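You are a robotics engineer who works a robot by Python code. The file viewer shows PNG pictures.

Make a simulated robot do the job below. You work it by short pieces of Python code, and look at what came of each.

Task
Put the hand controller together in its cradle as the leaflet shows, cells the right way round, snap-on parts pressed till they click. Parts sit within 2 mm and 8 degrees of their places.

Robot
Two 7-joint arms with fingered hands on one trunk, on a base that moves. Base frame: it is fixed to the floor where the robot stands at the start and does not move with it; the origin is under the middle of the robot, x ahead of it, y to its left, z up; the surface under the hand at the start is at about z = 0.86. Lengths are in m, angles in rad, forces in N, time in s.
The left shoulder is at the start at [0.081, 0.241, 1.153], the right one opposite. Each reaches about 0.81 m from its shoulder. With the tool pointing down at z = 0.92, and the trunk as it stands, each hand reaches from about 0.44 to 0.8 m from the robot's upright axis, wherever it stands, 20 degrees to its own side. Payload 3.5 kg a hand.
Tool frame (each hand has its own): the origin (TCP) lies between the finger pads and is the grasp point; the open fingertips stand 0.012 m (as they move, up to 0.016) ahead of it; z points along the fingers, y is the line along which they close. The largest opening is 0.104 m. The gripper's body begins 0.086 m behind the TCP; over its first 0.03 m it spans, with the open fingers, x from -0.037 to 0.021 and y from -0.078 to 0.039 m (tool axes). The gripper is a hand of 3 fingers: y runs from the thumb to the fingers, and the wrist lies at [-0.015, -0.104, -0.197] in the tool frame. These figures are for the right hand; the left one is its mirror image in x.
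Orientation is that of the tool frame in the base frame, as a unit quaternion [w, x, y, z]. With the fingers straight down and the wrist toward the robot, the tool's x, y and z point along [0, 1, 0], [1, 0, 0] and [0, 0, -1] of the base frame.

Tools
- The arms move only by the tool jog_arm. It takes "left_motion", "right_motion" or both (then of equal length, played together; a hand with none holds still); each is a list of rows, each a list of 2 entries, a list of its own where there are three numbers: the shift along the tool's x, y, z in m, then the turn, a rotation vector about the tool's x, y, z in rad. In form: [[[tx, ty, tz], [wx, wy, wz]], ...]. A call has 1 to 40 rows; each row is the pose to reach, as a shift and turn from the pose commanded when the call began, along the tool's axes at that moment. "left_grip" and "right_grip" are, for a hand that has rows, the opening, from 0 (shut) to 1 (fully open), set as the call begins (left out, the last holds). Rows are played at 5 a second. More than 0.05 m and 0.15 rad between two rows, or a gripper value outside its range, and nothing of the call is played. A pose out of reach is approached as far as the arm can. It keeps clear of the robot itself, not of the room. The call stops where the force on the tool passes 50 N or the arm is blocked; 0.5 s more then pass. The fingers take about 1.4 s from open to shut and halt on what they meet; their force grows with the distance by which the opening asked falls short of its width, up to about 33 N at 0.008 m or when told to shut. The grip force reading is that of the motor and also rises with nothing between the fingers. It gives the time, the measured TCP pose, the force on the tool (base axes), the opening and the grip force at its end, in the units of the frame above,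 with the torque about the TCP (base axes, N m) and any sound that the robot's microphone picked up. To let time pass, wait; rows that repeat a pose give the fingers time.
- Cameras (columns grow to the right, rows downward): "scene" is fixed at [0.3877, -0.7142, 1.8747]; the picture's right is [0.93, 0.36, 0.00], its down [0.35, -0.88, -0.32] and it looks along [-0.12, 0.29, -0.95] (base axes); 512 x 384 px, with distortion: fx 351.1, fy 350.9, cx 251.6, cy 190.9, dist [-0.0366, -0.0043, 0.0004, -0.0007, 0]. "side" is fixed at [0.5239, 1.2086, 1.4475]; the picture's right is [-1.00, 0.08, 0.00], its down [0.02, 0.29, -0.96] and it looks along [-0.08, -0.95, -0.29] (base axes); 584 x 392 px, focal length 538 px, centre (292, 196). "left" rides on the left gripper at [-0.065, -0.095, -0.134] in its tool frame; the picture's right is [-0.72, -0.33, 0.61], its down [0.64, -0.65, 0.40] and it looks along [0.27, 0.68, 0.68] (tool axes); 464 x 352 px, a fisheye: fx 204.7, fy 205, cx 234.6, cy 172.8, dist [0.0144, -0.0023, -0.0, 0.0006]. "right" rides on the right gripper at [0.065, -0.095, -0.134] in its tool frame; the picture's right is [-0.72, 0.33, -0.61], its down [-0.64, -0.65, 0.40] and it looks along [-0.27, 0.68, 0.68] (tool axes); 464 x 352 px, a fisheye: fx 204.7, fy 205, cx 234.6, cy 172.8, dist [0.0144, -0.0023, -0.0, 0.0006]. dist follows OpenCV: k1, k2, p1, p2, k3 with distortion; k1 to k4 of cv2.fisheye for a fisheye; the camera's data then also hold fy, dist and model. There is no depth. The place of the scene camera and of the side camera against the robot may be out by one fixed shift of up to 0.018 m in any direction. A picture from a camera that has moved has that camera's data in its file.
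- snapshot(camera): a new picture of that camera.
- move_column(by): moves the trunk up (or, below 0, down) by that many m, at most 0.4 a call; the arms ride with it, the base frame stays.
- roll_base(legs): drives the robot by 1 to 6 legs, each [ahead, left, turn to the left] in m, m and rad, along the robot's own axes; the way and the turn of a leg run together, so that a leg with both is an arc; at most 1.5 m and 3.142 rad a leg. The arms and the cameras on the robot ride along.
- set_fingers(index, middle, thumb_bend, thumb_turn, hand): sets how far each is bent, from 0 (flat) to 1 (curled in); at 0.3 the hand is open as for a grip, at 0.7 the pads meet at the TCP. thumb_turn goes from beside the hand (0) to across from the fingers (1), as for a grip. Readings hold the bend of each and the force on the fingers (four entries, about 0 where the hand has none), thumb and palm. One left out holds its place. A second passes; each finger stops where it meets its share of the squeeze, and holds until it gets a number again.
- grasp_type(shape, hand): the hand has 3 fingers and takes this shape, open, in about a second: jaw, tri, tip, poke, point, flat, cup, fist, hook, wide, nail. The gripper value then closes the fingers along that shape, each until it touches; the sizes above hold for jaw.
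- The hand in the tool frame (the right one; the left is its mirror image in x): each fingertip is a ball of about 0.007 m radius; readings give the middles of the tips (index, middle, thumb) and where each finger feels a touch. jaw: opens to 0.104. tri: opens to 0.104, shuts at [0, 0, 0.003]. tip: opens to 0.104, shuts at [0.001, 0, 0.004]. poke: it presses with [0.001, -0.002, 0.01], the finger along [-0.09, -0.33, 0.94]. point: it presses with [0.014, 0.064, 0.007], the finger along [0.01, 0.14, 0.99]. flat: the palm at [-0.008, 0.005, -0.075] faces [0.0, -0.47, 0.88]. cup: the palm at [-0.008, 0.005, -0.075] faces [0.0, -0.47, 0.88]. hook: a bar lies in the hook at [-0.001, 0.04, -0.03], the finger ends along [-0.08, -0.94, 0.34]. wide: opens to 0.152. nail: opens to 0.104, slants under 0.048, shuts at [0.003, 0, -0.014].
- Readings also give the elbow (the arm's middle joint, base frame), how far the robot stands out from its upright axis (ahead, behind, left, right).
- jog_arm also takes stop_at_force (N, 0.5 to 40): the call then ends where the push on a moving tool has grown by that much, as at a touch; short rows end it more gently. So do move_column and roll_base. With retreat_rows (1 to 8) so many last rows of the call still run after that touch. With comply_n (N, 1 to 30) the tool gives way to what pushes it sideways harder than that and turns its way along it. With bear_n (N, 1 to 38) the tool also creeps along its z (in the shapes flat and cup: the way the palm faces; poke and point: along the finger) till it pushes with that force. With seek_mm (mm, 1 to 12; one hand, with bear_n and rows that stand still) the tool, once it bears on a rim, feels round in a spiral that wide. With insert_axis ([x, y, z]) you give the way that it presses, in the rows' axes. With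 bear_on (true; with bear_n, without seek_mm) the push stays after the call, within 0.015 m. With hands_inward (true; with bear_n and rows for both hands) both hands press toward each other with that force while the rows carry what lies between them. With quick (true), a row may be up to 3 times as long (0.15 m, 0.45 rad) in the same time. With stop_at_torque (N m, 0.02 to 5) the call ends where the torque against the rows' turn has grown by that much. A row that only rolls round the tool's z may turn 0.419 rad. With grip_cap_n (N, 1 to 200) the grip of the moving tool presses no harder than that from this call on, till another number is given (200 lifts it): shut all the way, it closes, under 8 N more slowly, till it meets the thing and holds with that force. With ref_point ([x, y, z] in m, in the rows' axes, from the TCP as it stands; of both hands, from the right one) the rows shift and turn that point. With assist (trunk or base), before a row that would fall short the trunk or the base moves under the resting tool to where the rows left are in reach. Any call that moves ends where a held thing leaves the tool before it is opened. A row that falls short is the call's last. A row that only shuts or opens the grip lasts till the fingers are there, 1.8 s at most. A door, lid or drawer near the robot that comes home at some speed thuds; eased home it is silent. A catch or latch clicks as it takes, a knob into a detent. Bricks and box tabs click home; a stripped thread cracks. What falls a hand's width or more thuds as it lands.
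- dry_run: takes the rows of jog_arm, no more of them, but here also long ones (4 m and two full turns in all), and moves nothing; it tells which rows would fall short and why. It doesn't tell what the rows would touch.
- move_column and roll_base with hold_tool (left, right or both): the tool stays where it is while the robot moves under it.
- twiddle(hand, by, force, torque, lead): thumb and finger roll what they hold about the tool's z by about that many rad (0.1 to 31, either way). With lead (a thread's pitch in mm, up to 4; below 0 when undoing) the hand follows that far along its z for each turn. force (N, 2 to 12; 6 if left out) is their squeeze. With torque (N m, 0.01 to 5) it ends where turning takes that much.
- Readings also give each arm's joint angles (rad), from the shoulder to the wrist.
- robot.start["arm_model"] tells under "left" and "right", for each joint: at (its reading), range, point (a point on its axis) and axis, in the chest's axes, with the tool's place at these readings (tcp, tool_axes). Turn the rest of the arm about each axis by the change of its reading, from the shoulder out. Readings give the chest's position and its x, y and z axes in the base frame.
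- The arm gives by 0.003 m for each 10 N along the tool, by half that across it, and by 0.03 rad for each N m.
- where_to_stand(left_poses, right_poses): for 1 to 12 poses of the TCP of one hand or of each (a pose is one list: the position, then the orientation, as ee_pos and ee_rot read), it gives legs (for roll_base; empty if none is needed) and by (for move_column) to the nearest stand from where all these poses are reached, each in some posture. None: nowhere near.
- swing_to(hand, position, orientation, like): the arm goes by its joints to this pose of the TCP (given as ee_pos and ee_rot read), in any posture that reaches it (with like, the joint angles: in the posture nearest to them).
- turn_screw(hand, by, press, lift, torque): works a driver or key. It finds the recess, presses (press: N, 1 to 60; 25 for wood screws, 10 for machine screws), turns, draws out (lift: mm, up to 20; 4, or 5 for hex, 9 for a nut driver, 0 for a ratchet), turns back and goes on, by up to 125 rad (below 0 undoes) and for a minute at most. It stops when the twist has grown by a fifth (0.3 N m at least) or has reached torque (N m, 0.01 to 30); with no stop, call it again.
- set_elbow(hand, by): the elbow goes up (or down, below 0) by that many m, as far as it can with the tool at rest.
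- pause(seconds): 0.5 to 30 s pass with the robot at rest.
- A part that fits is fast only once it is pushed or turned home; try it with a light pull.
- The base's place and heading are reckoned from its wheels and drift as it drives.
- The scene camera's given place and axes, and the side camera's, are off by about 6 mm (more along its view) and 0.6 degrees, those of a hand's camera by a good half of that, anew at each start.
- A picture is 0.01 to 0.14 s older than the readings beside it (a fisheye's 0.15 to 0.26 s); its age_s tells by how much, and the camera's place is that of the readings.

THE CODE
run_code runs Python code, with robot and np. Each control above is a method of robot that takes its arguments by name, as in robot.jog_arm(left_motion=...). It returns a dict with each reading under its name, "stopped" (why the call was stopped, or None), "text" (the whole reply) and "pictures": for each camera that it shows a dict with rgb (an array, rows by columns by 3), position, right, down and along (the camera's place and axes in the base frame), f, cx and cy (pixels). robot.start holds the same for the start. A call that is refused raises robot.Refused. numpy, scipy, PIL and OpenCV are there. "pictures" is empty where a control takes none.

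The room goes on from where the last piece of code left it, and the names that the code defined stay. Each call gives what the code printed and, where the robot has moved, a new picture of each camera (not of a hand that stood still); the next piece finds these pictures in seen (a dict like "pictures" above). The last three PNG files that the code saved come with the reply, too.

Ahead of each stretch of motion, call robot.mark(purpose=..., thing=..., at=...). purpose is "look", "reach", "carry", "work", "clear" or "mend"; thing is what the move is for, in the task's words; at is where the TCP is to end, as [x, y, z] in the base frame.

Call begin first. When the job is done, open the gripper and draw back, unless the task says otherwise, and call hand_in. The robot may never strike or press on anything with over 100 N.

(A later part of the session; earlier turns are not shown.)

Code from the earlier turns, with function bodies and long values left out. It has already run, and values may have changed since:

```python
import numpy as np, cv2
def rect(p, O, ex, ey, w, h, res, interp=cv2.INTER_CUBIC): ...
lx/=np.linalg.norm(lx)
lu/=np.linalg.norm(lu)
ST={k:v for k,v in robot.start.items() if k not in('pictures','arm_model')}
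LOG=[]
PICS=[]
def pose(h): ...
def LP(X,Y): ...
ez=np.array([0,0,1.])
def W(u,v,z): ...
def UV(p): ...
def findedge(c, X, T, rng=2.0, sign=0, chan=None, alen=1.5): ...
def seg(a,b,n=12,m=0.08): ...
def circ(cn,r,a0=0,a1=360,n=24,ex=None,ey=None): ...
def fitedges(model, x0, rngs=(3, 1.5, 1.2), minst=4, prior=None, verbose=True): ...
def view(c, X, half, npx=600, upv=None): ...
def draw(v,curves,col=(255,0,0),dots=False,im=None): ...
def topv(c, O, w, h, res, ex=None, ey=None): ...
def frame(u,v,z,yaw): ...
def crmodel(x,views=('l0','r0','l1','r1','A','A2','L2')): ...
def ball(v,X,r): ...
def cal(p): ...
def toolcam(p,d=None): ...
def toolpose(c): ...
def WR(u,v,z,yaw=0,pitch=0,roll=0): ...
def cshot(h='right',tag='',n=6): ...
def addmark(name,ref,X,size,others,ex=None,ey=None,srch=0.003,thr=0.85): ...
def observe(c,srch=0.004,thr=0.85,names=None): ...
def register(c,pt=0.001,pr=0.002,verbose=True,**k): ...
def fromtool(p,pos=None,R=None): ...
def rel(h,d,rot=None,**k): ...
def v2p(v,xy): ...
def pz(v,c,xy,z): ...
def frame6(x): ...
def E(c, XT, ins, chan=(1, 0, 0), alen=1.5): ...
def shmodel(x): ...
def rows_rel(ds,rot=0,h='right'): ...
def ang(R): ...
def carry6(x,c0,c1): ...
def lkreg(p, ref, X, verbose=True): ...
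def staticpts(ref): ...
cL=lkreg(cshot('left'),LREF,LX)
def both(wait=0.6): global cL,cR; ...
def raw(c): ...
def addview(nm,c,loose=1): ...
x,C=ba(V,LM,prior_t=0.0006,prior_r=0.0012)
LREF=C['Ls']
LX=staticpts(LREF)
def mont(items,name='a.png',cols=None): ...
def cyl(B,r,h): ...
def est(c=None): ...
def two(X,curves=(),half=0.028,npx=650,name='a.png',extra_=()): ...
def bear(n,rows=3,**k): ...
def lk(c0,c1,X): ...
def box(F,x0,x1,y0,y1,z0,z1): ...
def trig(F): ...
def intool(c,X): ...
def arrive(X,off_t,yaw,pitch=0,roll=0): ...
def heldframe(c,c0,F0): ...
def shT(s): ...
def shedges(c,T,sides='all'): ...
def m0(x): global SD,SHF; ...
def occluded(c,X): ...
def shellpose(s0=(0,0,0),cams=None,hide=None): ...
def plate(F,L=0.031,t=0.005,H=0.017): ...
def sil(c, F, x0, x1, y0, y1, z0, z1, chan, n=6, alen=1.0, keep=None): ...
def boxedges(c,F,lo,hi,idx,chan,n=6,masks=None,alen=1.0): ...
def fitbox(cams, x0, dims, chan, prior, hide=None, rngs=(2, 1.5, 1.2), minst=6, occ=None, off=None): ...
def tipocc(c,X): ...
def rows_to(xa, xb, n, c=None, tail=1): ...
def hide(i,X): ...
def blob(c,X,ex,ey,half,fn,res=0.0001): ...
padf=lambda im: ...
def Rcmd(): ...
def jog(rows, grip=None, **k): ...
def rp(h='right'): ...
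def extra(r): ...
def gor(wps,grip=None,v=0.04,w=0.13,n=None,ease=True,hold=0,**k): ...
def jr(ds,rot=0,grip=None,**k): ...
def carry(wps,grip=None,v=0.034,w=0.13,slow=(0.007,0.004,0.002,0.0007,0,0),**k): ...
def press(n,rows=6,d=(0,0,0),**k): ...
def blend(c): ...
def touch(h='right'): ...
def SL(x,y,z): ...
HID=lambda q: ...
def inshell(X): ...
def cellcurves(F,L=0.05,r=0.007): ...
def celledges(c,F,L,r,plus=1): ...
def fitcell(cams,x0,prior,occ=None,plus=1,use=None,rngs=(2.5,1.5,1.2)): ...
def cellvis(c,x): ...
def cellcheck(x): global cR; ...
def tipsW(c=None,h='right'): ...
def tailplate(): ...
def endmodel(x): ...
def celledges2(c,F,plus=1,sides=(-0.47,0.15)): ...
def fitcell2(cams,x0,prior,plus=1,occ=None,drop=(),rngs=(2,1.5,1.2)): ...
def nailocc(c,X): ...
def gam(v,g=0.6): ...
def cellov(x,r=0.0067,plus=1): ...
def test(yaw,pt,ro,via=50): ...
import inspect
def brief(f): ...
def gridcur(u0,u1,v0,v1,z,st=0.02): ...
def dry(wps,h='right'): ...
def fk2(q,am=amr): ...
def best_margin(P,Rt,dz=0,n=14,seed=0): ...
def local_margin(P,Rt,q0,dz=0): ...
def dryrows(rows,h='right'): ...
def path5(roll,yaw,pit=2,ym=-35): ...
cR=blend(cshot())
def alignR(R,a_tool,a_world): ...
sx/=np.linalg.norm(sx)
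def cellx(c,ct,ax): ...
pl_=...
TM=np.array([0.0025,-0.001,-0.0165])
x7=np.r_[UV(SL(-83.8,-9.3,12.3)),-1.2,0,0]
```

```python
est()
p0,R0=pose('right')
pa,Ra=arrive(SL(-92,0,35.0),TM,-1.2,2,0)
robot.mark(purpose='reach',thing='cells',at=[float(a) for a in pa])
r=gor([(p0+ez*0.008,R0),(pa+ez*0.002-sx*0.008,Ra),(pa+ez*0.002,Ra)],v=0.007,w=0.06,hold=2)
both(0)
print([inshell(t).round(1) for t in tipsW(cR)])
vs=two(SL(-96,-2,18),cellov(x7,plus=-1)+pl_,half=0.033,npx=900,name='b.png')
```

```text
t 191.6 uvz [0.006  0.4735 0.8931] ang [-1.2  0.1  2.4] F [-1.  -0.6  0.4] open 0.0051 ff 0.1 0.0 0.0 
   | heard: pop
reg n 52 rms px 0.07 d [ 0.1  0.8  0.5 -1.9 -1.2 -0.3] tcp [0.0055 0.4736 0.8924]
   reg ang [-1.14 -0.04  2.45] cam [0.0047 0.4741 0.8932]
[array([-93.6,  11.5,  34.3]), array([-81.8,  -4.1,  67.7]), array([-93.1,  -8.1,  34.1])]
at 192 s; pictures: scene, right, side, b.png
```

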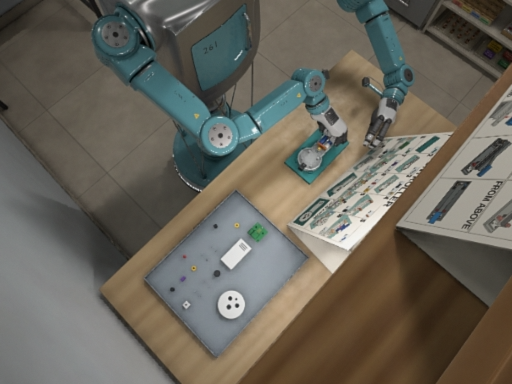

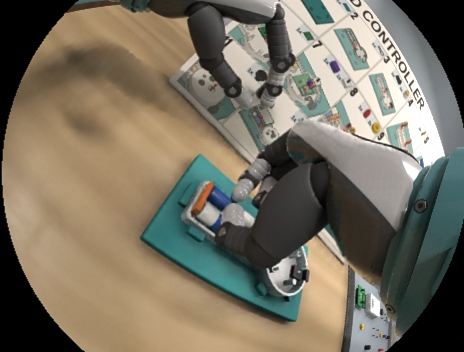

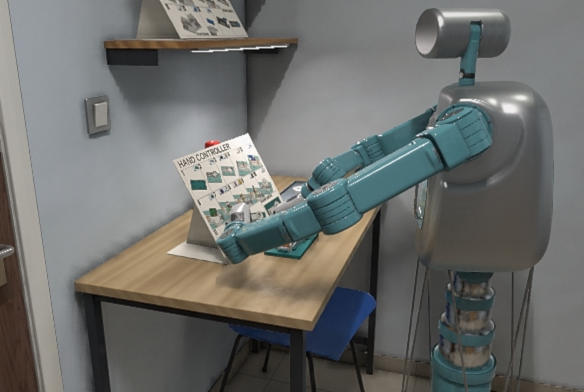

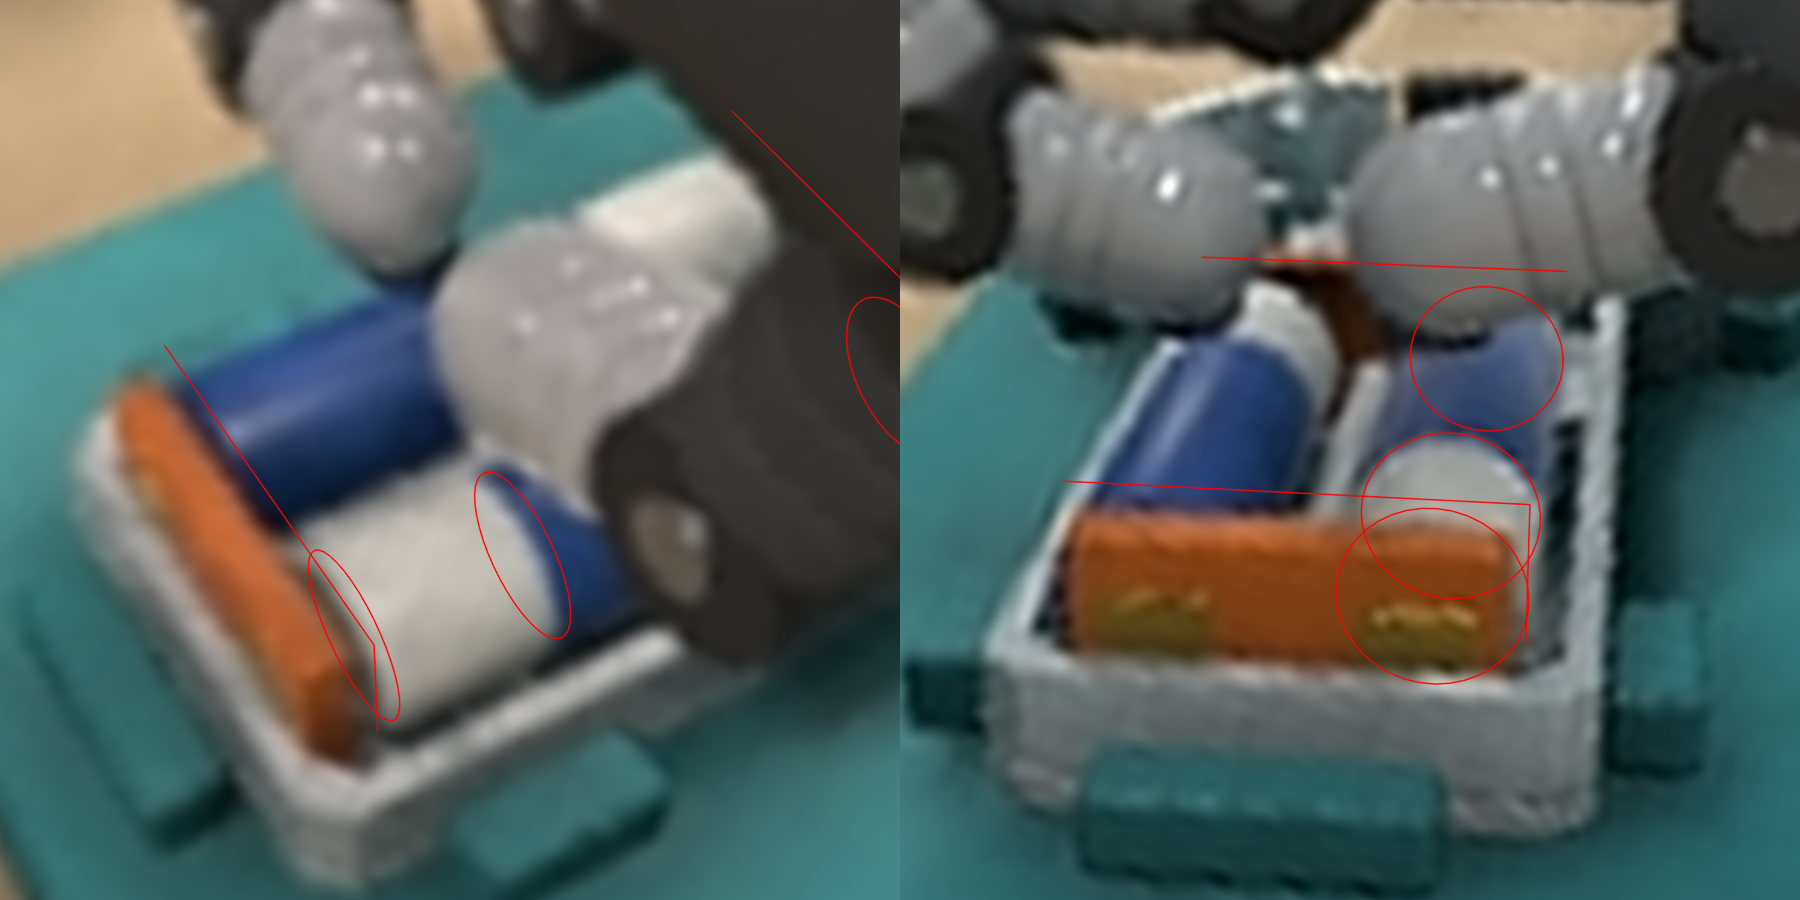

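```python
for i,l in enumerate(LOG):
    if 'heard' in l and l.get('heard'): print(i,l['t'],l['heard'])
print(LOG[-1]['text'][:1500])
x9,Mc=fitcell2([cR,cL],x7,[0.003,0.003,0.003,3,3,0.1],plus=-1,occ=[1,1],rngs=(3,2,1.2))
print('near',inshell(W(*x9[:3])),x9[3:5])
xf=np.r_[UV(SL(-84.8,9.3,12.3)),-1.2,0,0]
xf,Mc=fitcell2([cR,cL],xf,[0.003,0.003,0.003,3,3,0.1],plus=1,occ=[1,1],rngs=(3,2,1.2))
print('far',inshell(W(*xf[:3])),xf[3:5])
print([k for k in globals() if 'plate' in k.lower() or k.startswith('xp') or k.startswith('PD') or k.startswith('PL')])
```

```text
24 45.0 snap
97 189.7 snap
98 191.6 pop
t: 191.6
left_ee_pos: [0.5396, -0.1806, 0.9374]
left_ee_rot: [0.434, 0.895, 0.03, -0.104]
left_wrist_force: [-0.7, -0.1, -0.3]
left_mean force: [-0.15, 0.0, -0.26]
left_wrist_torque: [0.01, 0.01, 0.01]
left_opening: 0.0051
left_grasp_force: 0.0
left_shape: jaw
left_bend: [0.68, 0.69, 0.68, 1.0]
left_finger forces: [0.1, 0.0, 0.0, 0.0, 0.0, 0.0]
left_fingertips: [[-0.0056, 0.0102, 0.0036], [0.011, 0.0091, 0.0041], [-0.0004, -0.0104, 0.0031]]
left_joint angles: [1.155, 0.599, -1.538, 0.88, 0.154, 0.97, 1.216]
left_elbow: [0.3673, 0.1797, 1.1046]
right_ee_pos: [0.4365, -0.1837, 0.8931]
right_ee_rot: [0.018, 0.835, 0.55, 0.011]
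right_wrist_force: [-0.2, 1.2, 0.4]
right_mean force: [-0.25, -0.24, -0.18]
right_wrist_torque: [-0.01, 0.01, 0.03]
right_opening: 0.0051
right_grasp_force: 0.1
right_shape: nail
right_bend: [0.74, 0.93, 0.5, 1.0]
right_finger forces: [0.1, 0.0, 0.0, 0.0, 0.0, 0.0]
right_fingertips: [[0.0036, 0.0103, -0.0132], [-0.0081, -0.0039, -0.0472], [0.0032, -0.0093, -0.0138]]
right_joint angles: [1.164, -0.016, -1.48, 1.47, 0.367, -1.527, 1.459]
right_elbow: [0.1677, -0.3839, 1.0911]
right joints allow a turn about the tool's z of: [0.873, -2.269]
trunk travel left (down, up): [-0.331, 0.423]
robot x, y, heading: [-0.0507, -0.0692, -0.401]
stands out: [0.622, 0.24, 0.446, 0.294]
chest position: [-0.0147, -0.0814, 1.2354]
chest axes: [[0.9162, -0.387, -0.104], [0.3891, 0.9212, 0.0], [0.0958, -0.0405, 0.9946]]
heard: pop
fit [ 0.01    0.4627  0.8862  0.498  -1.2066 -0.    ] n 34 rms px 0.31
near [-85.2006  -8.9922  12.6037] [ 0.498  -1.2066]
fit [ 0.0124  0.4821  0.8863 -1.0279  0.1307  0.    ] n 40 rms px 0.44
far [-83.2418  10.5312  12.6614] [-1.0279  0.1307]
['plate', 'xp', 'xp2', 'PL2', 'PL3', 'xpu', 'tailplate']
at 192 s; pictures: none, as the robot has not moved
```

```python
for n in ['xp','xp2','xpu','PL2','PL3']: print(n,globals()[n])
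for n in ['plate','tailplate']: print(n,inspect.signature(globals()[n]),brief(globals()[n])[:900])
print([ (i,round(p_['st']['t'],1)) for i,p_ in enumerate(PICS) if p_['cam']=='left'])
print(brief(lkreg)[:600])
```

```text
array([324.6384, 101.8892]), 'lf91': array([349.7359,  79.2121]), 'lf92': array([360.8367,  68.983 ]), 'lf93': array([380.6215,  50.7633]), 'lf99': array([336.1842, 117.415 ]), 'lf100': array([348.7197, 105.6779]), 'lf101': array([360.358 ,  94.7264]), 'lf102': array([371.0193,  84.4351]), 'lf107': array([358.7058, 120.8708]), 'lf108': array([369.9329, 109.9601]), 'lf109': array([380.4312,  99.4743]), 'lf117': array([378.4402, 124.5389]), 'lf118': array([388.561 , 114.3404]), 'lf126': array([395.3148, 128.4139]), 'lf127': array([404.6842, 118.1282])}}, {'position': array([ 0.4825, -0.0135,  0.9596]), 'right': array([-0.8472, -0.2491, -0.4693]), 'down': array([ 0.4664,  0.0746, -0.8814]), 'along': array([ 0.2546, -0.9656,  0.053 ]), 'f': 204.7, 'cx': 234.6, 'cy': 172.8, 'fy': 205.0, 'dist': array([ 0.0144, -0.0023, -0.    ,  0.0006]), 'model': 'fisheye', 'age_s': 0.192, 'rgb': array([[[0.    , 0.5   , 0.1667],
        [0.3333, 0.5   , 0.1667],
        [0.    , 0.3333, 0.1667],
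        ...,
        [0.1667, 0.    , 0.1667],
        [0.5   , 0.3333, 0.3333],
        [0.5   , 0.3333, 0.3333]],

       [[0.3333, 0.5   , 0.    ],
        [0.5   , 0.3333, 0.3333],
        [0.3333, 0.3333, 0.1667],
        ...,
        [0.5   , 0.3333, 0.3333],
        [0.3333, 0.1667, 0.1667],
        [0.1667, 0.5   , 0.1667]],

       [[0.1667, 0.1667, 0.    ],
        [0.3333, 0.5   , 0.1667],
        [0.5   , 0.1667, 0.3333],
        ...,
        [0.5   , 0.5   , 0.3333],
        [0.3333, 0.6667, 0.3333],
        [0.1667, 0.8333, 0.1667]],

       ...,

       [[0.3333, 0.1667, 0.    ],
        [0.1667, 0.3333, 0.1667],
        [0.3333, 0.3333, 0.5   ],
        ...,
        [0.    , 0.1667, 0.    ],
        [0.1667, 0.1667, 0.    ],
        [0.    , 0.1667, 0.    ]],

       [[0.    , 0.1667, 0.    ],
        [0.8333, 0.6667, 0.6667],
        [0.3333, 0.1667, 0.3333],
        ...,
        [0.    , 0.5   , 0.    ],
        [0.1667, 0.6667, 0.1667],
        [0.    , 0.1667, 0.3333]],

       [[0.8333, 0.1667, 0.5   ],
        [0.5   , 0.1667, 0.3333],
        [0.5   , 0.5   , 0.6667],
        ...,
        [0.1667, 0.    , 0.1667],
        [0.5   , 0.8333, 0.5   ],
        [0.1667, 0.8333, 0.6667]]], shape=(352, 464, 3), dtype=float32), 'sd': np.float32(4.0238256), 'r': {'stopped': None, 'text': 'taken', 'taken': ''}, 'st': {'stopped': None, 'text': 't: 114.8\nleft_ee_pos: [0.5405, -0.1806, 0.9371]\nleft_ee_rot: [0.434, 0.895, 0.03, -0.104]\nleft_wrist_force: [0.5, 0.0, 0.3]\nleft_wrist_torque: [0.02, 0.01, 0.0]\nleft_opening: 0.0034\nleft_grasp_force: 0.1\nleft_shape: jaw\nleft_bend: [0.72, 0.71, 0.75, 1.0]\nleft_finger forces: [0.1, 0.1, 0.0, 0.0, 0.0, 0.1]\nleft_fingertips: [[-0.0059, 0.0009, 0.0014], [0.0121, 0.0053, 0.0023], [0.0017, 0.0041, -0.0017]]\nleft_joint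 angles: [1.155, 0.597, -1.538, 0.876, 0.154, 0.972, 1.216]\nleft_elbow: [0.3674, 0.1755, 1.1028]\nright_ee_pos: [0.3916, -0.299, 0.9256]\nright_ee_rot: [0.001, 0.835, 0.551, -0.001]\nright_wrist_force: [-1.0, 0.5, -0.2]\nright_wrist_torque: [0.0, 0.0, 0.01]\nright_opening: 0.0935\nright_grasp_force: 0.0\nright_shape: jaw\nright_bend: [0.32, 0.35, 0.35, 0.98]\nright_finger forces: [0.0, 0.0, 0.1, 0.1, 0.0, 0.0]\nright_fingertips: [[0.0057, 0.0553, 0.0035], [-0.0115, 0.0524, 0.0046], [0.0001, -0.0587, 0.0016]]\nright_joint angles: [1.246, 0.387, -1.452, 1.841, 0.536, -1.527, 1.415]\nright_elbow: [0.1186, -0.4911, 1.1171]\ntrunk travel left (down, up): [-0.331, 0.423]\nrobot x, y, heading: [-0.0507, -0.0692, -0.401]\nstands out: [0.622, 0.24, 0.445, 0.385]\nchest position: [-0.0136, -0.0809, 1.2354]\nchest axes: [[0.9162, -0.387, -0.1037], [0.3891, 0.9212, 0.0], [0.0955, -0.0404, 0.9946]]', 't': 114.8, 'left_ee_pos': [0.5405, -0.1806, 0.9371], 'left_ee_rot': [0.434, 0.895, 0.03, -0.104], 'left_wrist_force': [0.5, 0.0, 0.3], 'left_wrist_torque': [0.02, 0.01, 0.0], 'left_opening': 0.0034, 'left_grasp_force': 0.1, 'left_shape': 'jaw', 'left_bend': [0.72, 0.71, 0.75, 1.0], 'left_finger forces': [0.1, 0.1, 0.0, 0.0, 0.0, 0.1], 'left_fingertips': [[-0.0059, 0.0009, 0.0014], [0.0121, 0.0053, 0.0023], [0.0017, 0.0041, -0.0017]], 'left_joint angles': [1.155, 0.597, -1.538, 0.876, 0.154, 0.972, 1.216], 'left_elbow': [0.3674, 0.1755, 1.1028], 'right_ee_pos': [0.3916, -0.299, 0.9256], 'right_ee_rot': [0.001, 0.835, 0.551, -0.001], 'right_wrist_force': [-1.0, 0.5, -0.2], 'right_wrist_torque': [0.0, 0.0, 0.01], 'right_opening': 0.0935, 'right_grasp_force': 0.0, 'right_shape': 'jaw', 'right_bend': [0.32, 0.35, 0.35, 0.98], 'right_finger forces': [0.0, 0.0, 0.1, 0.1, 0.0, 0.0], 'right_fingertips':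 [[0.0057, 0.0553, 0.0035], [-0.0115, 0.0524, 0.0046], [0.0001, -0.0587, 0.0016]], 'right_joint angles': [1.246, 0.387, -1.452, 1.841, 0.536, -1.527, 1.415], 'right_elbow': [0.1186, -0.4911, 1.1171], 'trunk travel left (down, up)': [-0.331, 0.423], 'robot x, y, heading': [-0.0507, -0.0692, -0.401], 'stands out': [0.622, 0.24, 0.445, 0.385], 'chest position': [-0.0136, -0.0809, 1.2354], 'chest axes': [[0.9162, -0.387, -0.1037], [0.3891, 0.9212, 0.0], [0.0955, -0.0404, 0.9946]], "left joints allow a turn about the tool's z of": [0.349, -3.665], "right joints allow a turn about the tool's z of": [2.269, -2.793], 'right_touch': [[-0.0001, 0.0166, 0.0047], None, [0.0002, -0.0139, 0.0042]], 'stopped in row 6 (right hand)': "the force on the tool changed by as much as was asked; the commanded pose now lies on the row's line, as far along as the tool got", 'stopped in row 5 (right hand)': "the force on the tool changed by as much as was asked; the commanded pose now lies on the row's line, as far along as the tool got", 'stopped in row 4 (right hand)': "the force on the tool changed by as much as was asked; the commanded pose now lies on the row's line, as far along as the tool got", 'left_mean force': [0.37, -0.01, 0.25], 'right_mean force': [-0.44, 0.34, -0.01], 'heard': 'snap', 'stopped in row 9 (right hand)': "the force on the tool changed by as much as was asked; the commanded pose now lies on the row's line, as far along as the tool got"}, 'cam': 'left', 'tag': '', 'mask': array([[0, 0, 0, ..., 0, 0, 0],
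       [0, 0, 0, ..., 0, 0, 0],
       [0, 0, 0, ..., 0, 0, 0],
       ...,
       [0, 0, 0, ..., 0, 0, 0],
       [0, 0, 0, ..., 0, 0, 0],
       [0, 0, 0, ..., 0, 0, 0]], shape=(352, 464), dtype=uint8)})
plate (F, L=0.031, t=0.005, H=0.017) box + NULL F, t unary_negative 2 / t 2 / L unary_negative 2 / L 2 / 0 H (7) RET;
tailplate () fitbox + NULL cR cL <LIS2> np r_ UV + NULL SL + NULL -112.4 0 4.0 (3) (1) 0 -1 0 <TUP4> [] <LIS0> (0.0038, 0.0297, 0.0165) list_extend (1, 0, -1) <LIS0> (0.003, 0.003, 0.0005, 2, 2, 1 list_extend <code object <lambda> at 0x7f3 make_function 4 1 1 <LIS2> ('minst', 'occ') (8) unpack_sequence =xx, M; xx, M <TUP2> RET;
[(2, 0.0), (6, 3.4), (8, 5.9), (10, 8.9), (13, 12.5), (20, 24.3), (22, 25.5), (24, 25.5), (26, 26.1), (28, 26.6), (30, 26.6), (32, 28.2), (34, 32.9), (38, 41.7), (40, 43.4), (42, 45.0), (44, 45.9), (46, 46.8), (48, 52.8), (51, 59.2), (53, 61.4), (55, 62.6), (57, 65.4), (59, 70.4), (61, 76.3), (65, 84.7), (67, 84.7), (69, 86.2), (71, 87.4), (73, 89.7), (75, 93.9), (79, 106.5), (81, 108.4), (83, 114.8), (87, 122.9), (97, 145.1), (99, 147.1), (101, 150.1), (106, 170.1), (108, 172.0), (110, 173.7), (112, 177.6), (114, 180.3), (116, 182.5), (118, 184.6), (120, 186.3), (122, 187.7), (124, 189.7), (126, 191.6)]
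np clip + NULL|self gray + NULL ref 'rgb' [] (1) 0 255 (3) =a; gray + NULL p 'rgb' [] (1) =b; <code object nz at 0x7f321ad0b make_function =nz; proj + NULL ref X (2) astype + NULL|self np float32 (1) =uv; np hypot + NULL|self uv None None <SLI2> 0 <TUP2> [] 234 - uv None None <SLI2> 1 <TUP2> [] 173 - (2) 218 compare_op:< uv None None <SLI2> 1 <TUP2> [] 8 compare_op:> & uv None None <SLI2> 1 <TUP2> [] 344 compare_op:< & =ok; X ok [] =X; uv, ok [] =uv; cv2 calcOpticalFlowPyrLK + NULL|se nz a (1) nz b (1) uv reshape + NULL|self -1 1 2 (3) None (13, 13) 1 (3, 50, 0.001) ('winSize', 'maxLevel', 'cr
at 192 s; pictures: none, as the robot has not moved
```

```python
for n in ['xp','xp2','xpu']: print(n,np.round(globals()[n],4), inshell(W(*globals()[n][:3])).round(1))
xx,Mp=fitbox([cR,cL],np.r_[UV(SL(-113.0,0,2.8)),-1,0,0],[0.0038,0.0297,0.0165],(1,0,-1),[0.003,0.003,0.003,2,3,3,1e-5,1e-5,1e-5],minst=4,occ=[1,1],hide=lambda i,X:np.array([inshell(a)[2]<12 for a in X]))
print(inshell(W(*xx[:3])).round(1),xx[3:6].round(1))
its=[]
for i in (83,106,122,124,126):
    c_=lkreg(cal(PICS[i]),LREF,LX,False)
    v=view(c_,SL(-111,0,15),(0.024,0.012),900)
    its.append(draw(v,[np.array([SL(-110.2,-16,z_),SL(-110.2,16,z_)]) for z_ in (20.4,)]))
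    v=view(c_,SL(-57,0,18),(0.024,0.012),900)
    its.append(draw(v,[np.array([SL(-58.4,-16,z_),SL(-58.4,16,z_)]) for z_ in (20.4,)]))
its=[i_[40:420] for i_ in its]
mont(its,'b.png',cols=2)
```

```text
xp [ 0.6197  0.5854  0.8677 -1.7966  0.0031  0.008   0.0039  0.029   0.0165 -0.0004 -0.0004 -0.0003] [521.5 127.4  -5.9]
xp2 [ 0.6502  0.5863  0.8678 -2.8715  0.0219 -0.0004  0.0039  0.029   0.0165] [552.  129.   -5.9]
xpu [ 0.5994  0.4424  0.8709  0.4209 -0.0064 -0.0095  0.0136  0.0061  0.0074] [504.5 -16.1  -2.8]
fit [-0.0179  0.4721  0.8762 -1.715  -0.5581 -0.2065  0.0038  0.0297  0.0165] n 37 rms px 0.11
[-113.4   -0.1    2.5] [-1.7 -0.6 -0.2]
at 192 s; pictures: b.png
```

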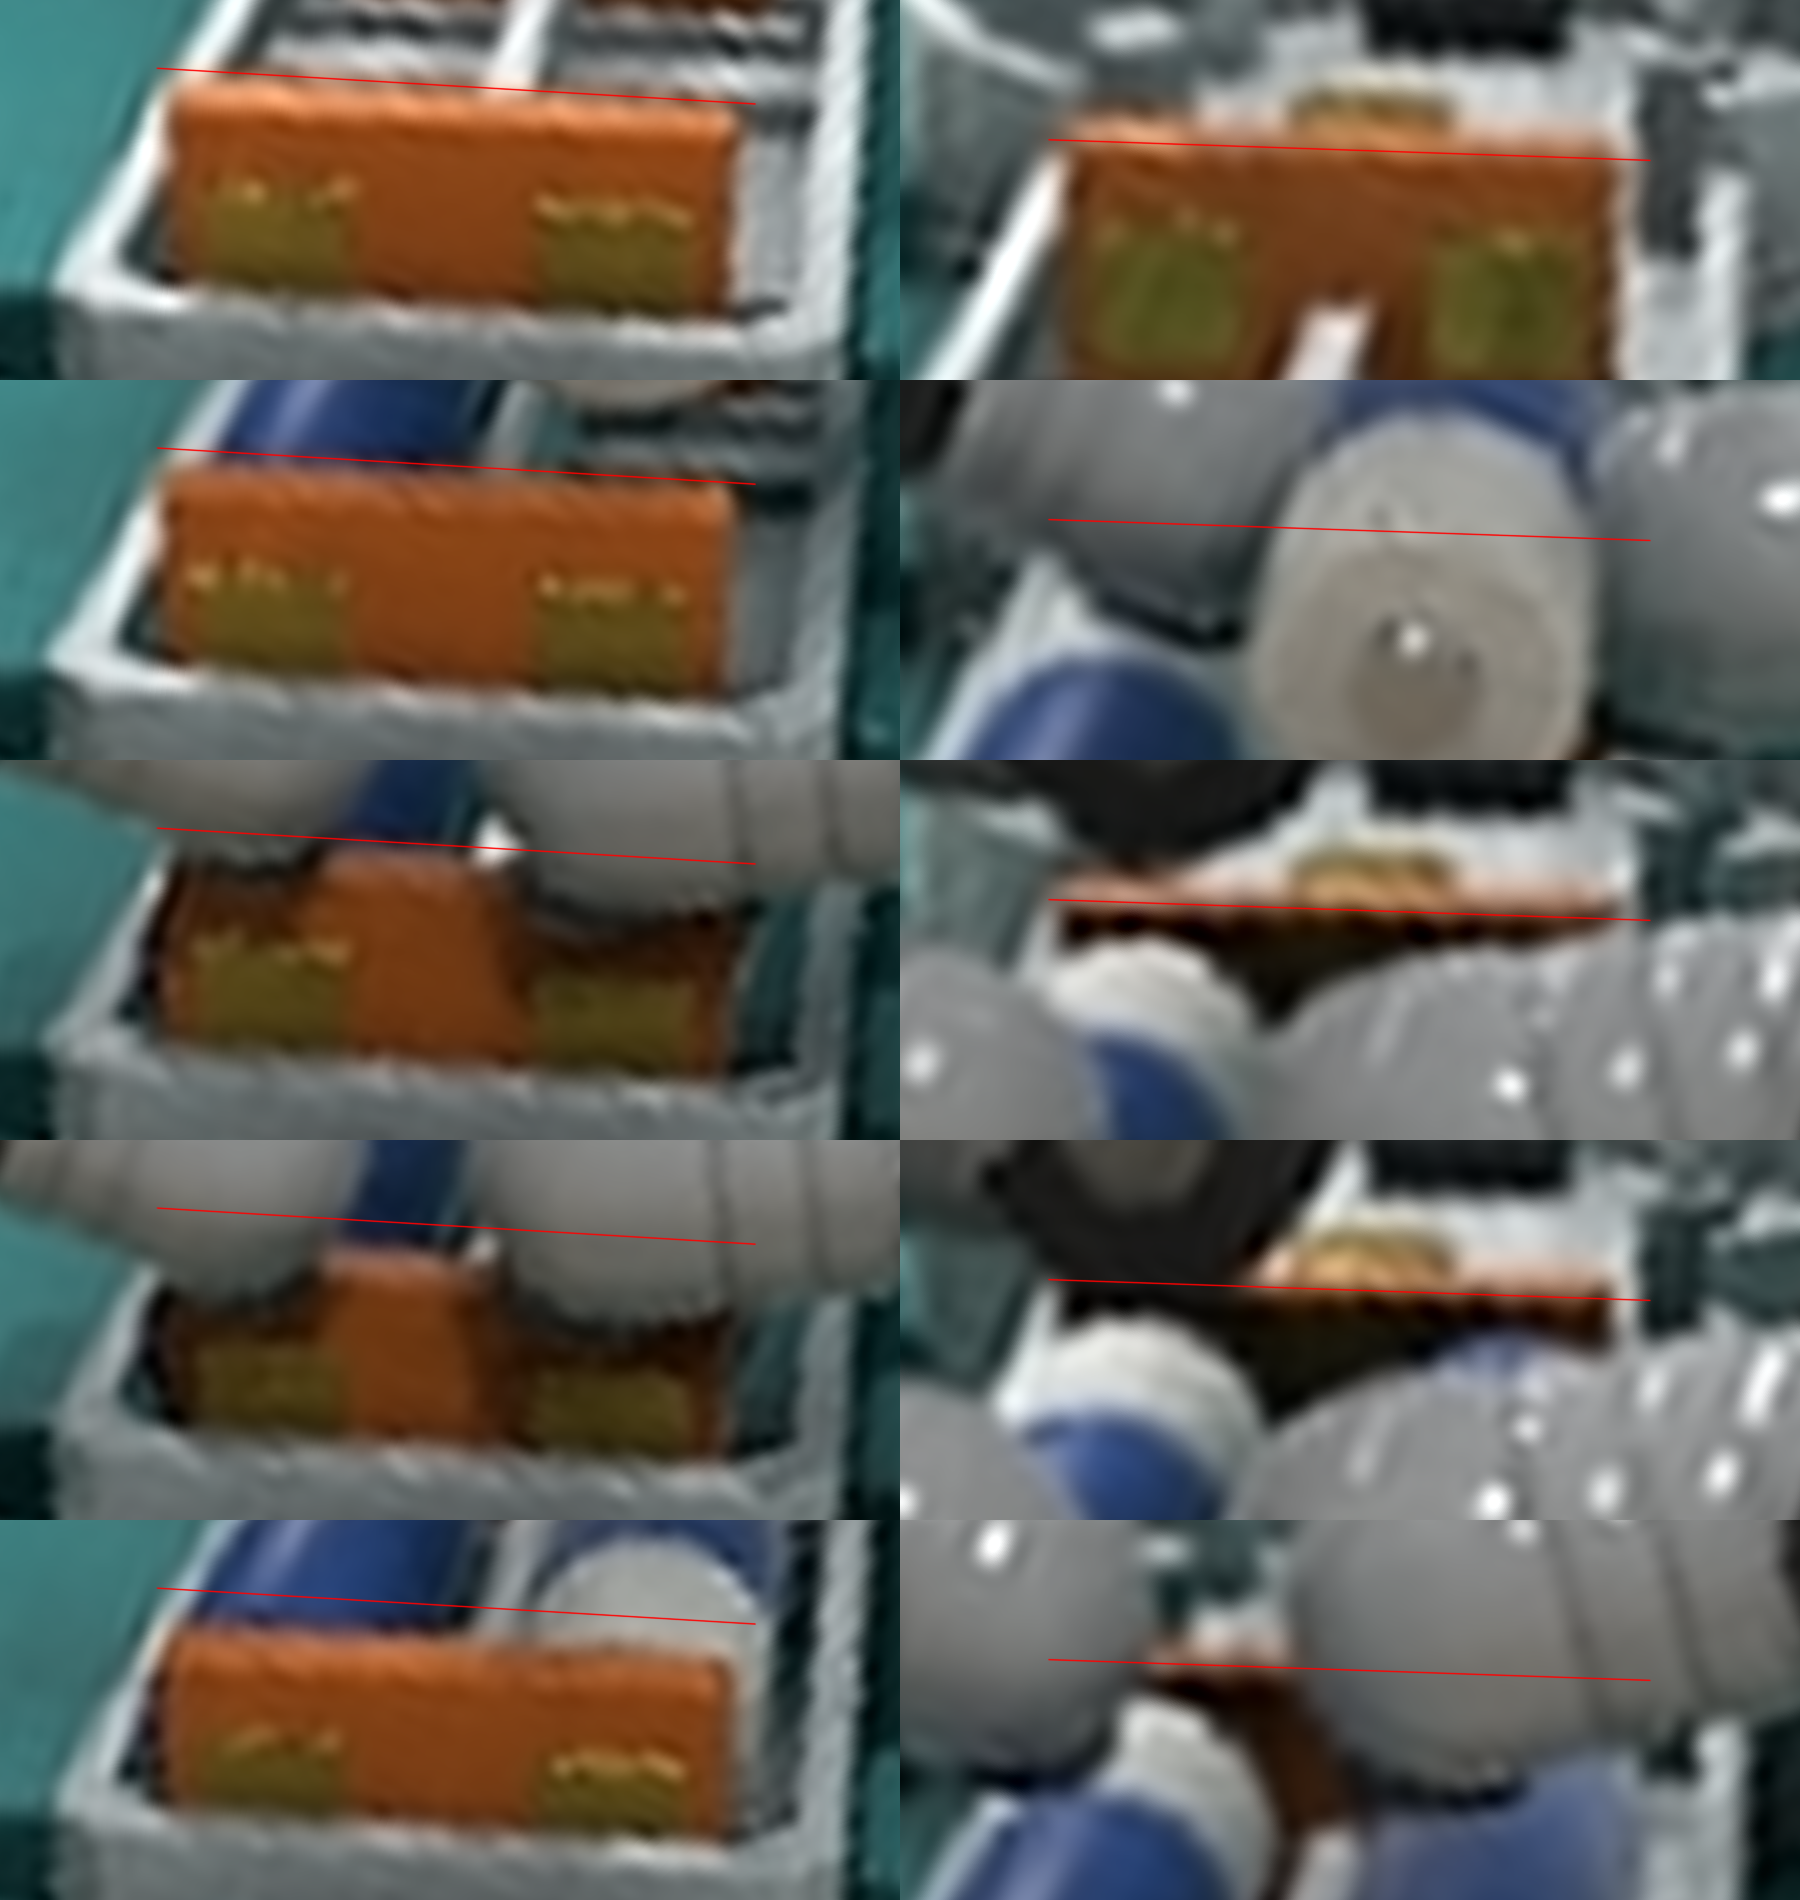

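```python
for i,l in enumerate(LOG):
    if 'right_wrist_force' in l and 38<l['t']<116:
        print(i,l['t'],UV(np.array(l['right_ee_pos'])).round(4),np.round(UV(np.array(l['right_wrist_force'])),1),l['right_opening'],l.get('heard',''),'STOP' if l.get('stopped') else '')
```

```text
20 38.6 [0.3504 0.4484 0.8814] [-0.1  0.4  0.3] 0.0064  
21 41.7 [0.0535 0.4688 0.8969] [-0.4  0.1 -0.3] 0.0065  
22 42.4 [0.0505 0.4705 0.8966] [ 0.9  0.1 -0.2] 0.0065  
23 43.4 [0.0495 0.4705 0.892 ] [ 0.7 -0.1  0.2] 0.0065  
24 45.0 [0.0499 0.4702 0.8912] [-0.9  0.3  3.4] 0.0065 snap 
25 45.9 [0.0494 0.4693 0.8905] [-1.4  2.4  0.5] 0.0065  
26 46.8 [0.0509 0.4692 0.8929] [-1.5  1.2 -0.5] 0.0065  
27 47.5 [0.0498 0.4705 0.8909] [-0.3 -0.1  0.6] 0.0065  
28 49.3 [0.0511 0.4708 0.8919] [-0.5  2.1  0.3] 0.0186  
29 52.8 [0.4444 0.4446 0.8937] [ 0.6  0.1 -0.7] 0.0269  
30 53.9 [0.4452 0.448  0.8793] [0.7 0.8 0.5] 0.0269  
31 55.5 [0.4452 0.4479 0.8793] [0.1 0.5 0. ] 0.012  
32 59.2 [0.1349 0.4701 0.8976] [ 0.3 -0.3  0. ] 0.0119  
33 61.4 [0.1383 0.4707 0.8898] [ 0.2 -0.2  1.3] 0.0121  STOP
34 62.6 [0.1376 0.4702 0.8873] [ 0.4 -0.7  5.3] 0.0122  
35 63.5 [0.1351 0.4704 0.8895] [ 0.8 -0.7  1.8] 0.0101  
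36 65.4 [0.1353 0.4717 0.8896] [-0.1  0.9  0.9] 0.0201  
37 67.0 [0.1201 0.4696 0.9041] [ 0.   0.2 -0.4] 0.0201  
38 68.4 [0.1185 0.4703 0.8972] [ 0.4 -0.1 -0.5] 0.0061  
39 70.4 [0.1182 0.4705 0.8891] [0.3 0.3 5. ] 0.0038  
40 71.5 [0.1199 0.4709 0.8992] [ 0.3  0.  -0.1] 0.0102  
41 76.3 [0.6191 0.5853 0.9028] [0.7 0.1 0.4] 0.0405  
42 77.8 [0.6202 0.5855 0.8869] [-0.4  0.3 -0.1] 0.0405  
43 79.4 [0.6199 0.5857 0.8874] [-0.9  0.1  0.8] 0.0246  
44 84.7 [0.0406 0.471  0.9044] [-0.2 -0.7 -0.3] 0.0202  
45 86.2 [0.0407 0.4666 0.8986] [-0.2 -1.4  2. ] 0.0204  
46 87.4 [0.041  0.4662 0.8985] [0.4 0.5 4.2] 0.0194  
47 88.3 [0.0384 0.467  0.8983] [ 1.7 -0.1  4.3] 0.0191  
48 89.7 [0.0385 0.467  0.8983] [ 0.  -0.3  4.5] 0.0191  
49 90.2 [0.0386 0.467  0.8984] [0.1 0.1 3. ] 0.0191  
50 91.8 [0.0388 0.4667 0.898 ] [-0.1  0.6  0.1] 0.0406  
51 93.9 [0.1733 0.4847 0.9233] [ 0.2  0.1 -0.4] 0.0403  
52 98.2 [0.647  0.5828 0.9027] [0.4 0.1 0.6] 0.0403  
53 99.6 [0.649  0.5852 0.8831] [-0.5  0.2  0.1] 0.0403  
54 101.0 [0.6491 0.5852 0.8832] [-0.1  0.3 -1. ] 0.0228  
55 106.5 [-0.0175  0.4752  0.9024] [-0.4  0.1 -0.4] 0.0224  
56 108.4 [-0.0182  0.4707  0.895 ] [ 0.4 -0.1  0.2] 0.0224  
57 109.9 [-0.0164  0.4708  0.8937] [0.6 1.5 1.4] 0.022  STOP
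58 111.8 [-0.0177  0.4702  0.8955] [ 0.4  0.3 -0.4] 0.0381  
59 113.9 [0.1289 0.4751 0.9251] [0.3 0.2 0.4] 0.0381  
60 114.8 [0.1297 0.4753 0.9256] [-0.1 -1.1 -0.2] 0.0935
at 192 s; pictures: none, as the robot has not moved
```

```python
print(UV(C['A']['position']),UV(C['A2']['position']))
im=rect(C['A2'],LP(575,425),lx,-lu,0.47,0.35,0.00025)
print(im.shape)
mont([im],'a.png')
```

```text
[0.2136 0.503  1.135 ] [0.0171 0.5203 1.1314]
(1400, 1880, 3)
at 192 s; pictures: a.png
```

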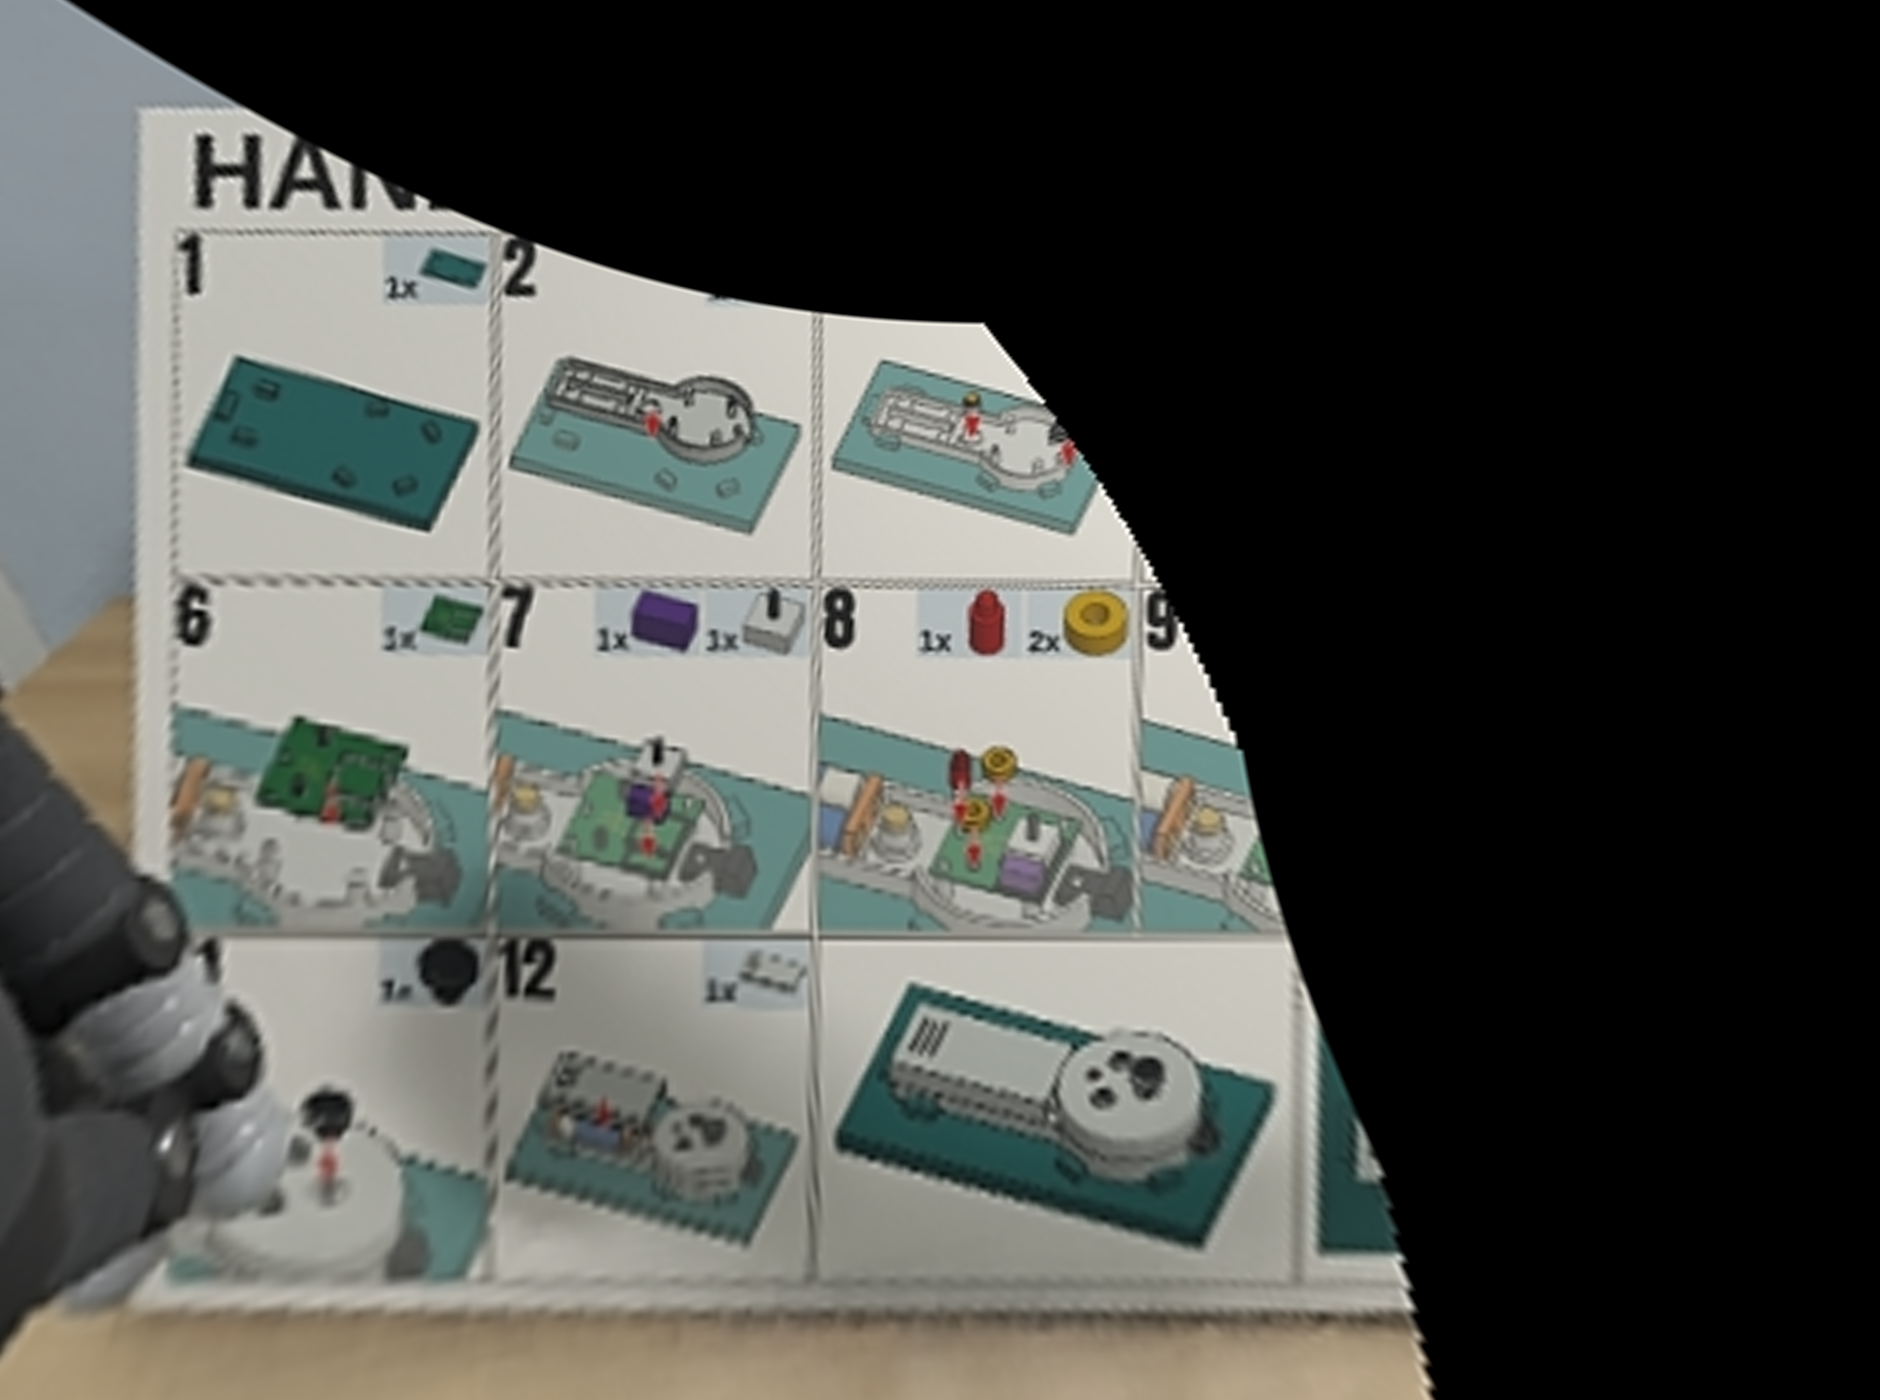

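```python
est()
p0,R0=pose('right')
pa,Ra=arrive(SL(-113.8,-0.1,27.5),TM,-1.4,1.5,0)
robot.mark(purpose='reach',thing='left contact plate',at=[float(a) for a in pa-ez*0.009])
r=gor([(pa+ez*0.005+sx*0.002,Ra),(pa,Ra)],grip=0.345,v=0.006,w=0.06,hold=2)
both(0)
print([inshell(t).round(1) for t in tipsW(cR)],ST['right_fingertips'])
PB=lambda x_,y_,z_:box(frame6(np.r_[UV(SL(x_,y_,z_)),-1.4,0,0]),-0.0019,0.0019,-0.01485,0.01485,0,0.0165)
vs=two(SL(-112,0,18),PB(-113.4,-0.1,2.5),half=0.036,npx=900,name='b.png')
```

```text
t 193.5 uvz [-0.016   0.4715  0.8859] ang [-1.2  0.4  1.4] F [ 0.3  0.  -0.7] open 0.0343 ff 0.1 0.0 0.1 
reg n 45 rms px 0.10 d [-1.3 -0.6  0.8 -0.5  0.  -1.5] tcp [-0.0159  0.4731  0.8855]
   reg ang [-1.12  0.35  1.26] cam [-0.0149  0.4726  0.8866]
[array([-113.5,   25.4,   26.9]), array([-103.5,   -4.1,   61. ]), array([-113.4,  -24. ,   28.2])] [[0.002, 0.0248, -0.0125], [-0.0081, -0.0039, -0.0472], [0.002, -0.0245, -0.0149]]
at 194 s; pictures: scene, right, side, b.png
```

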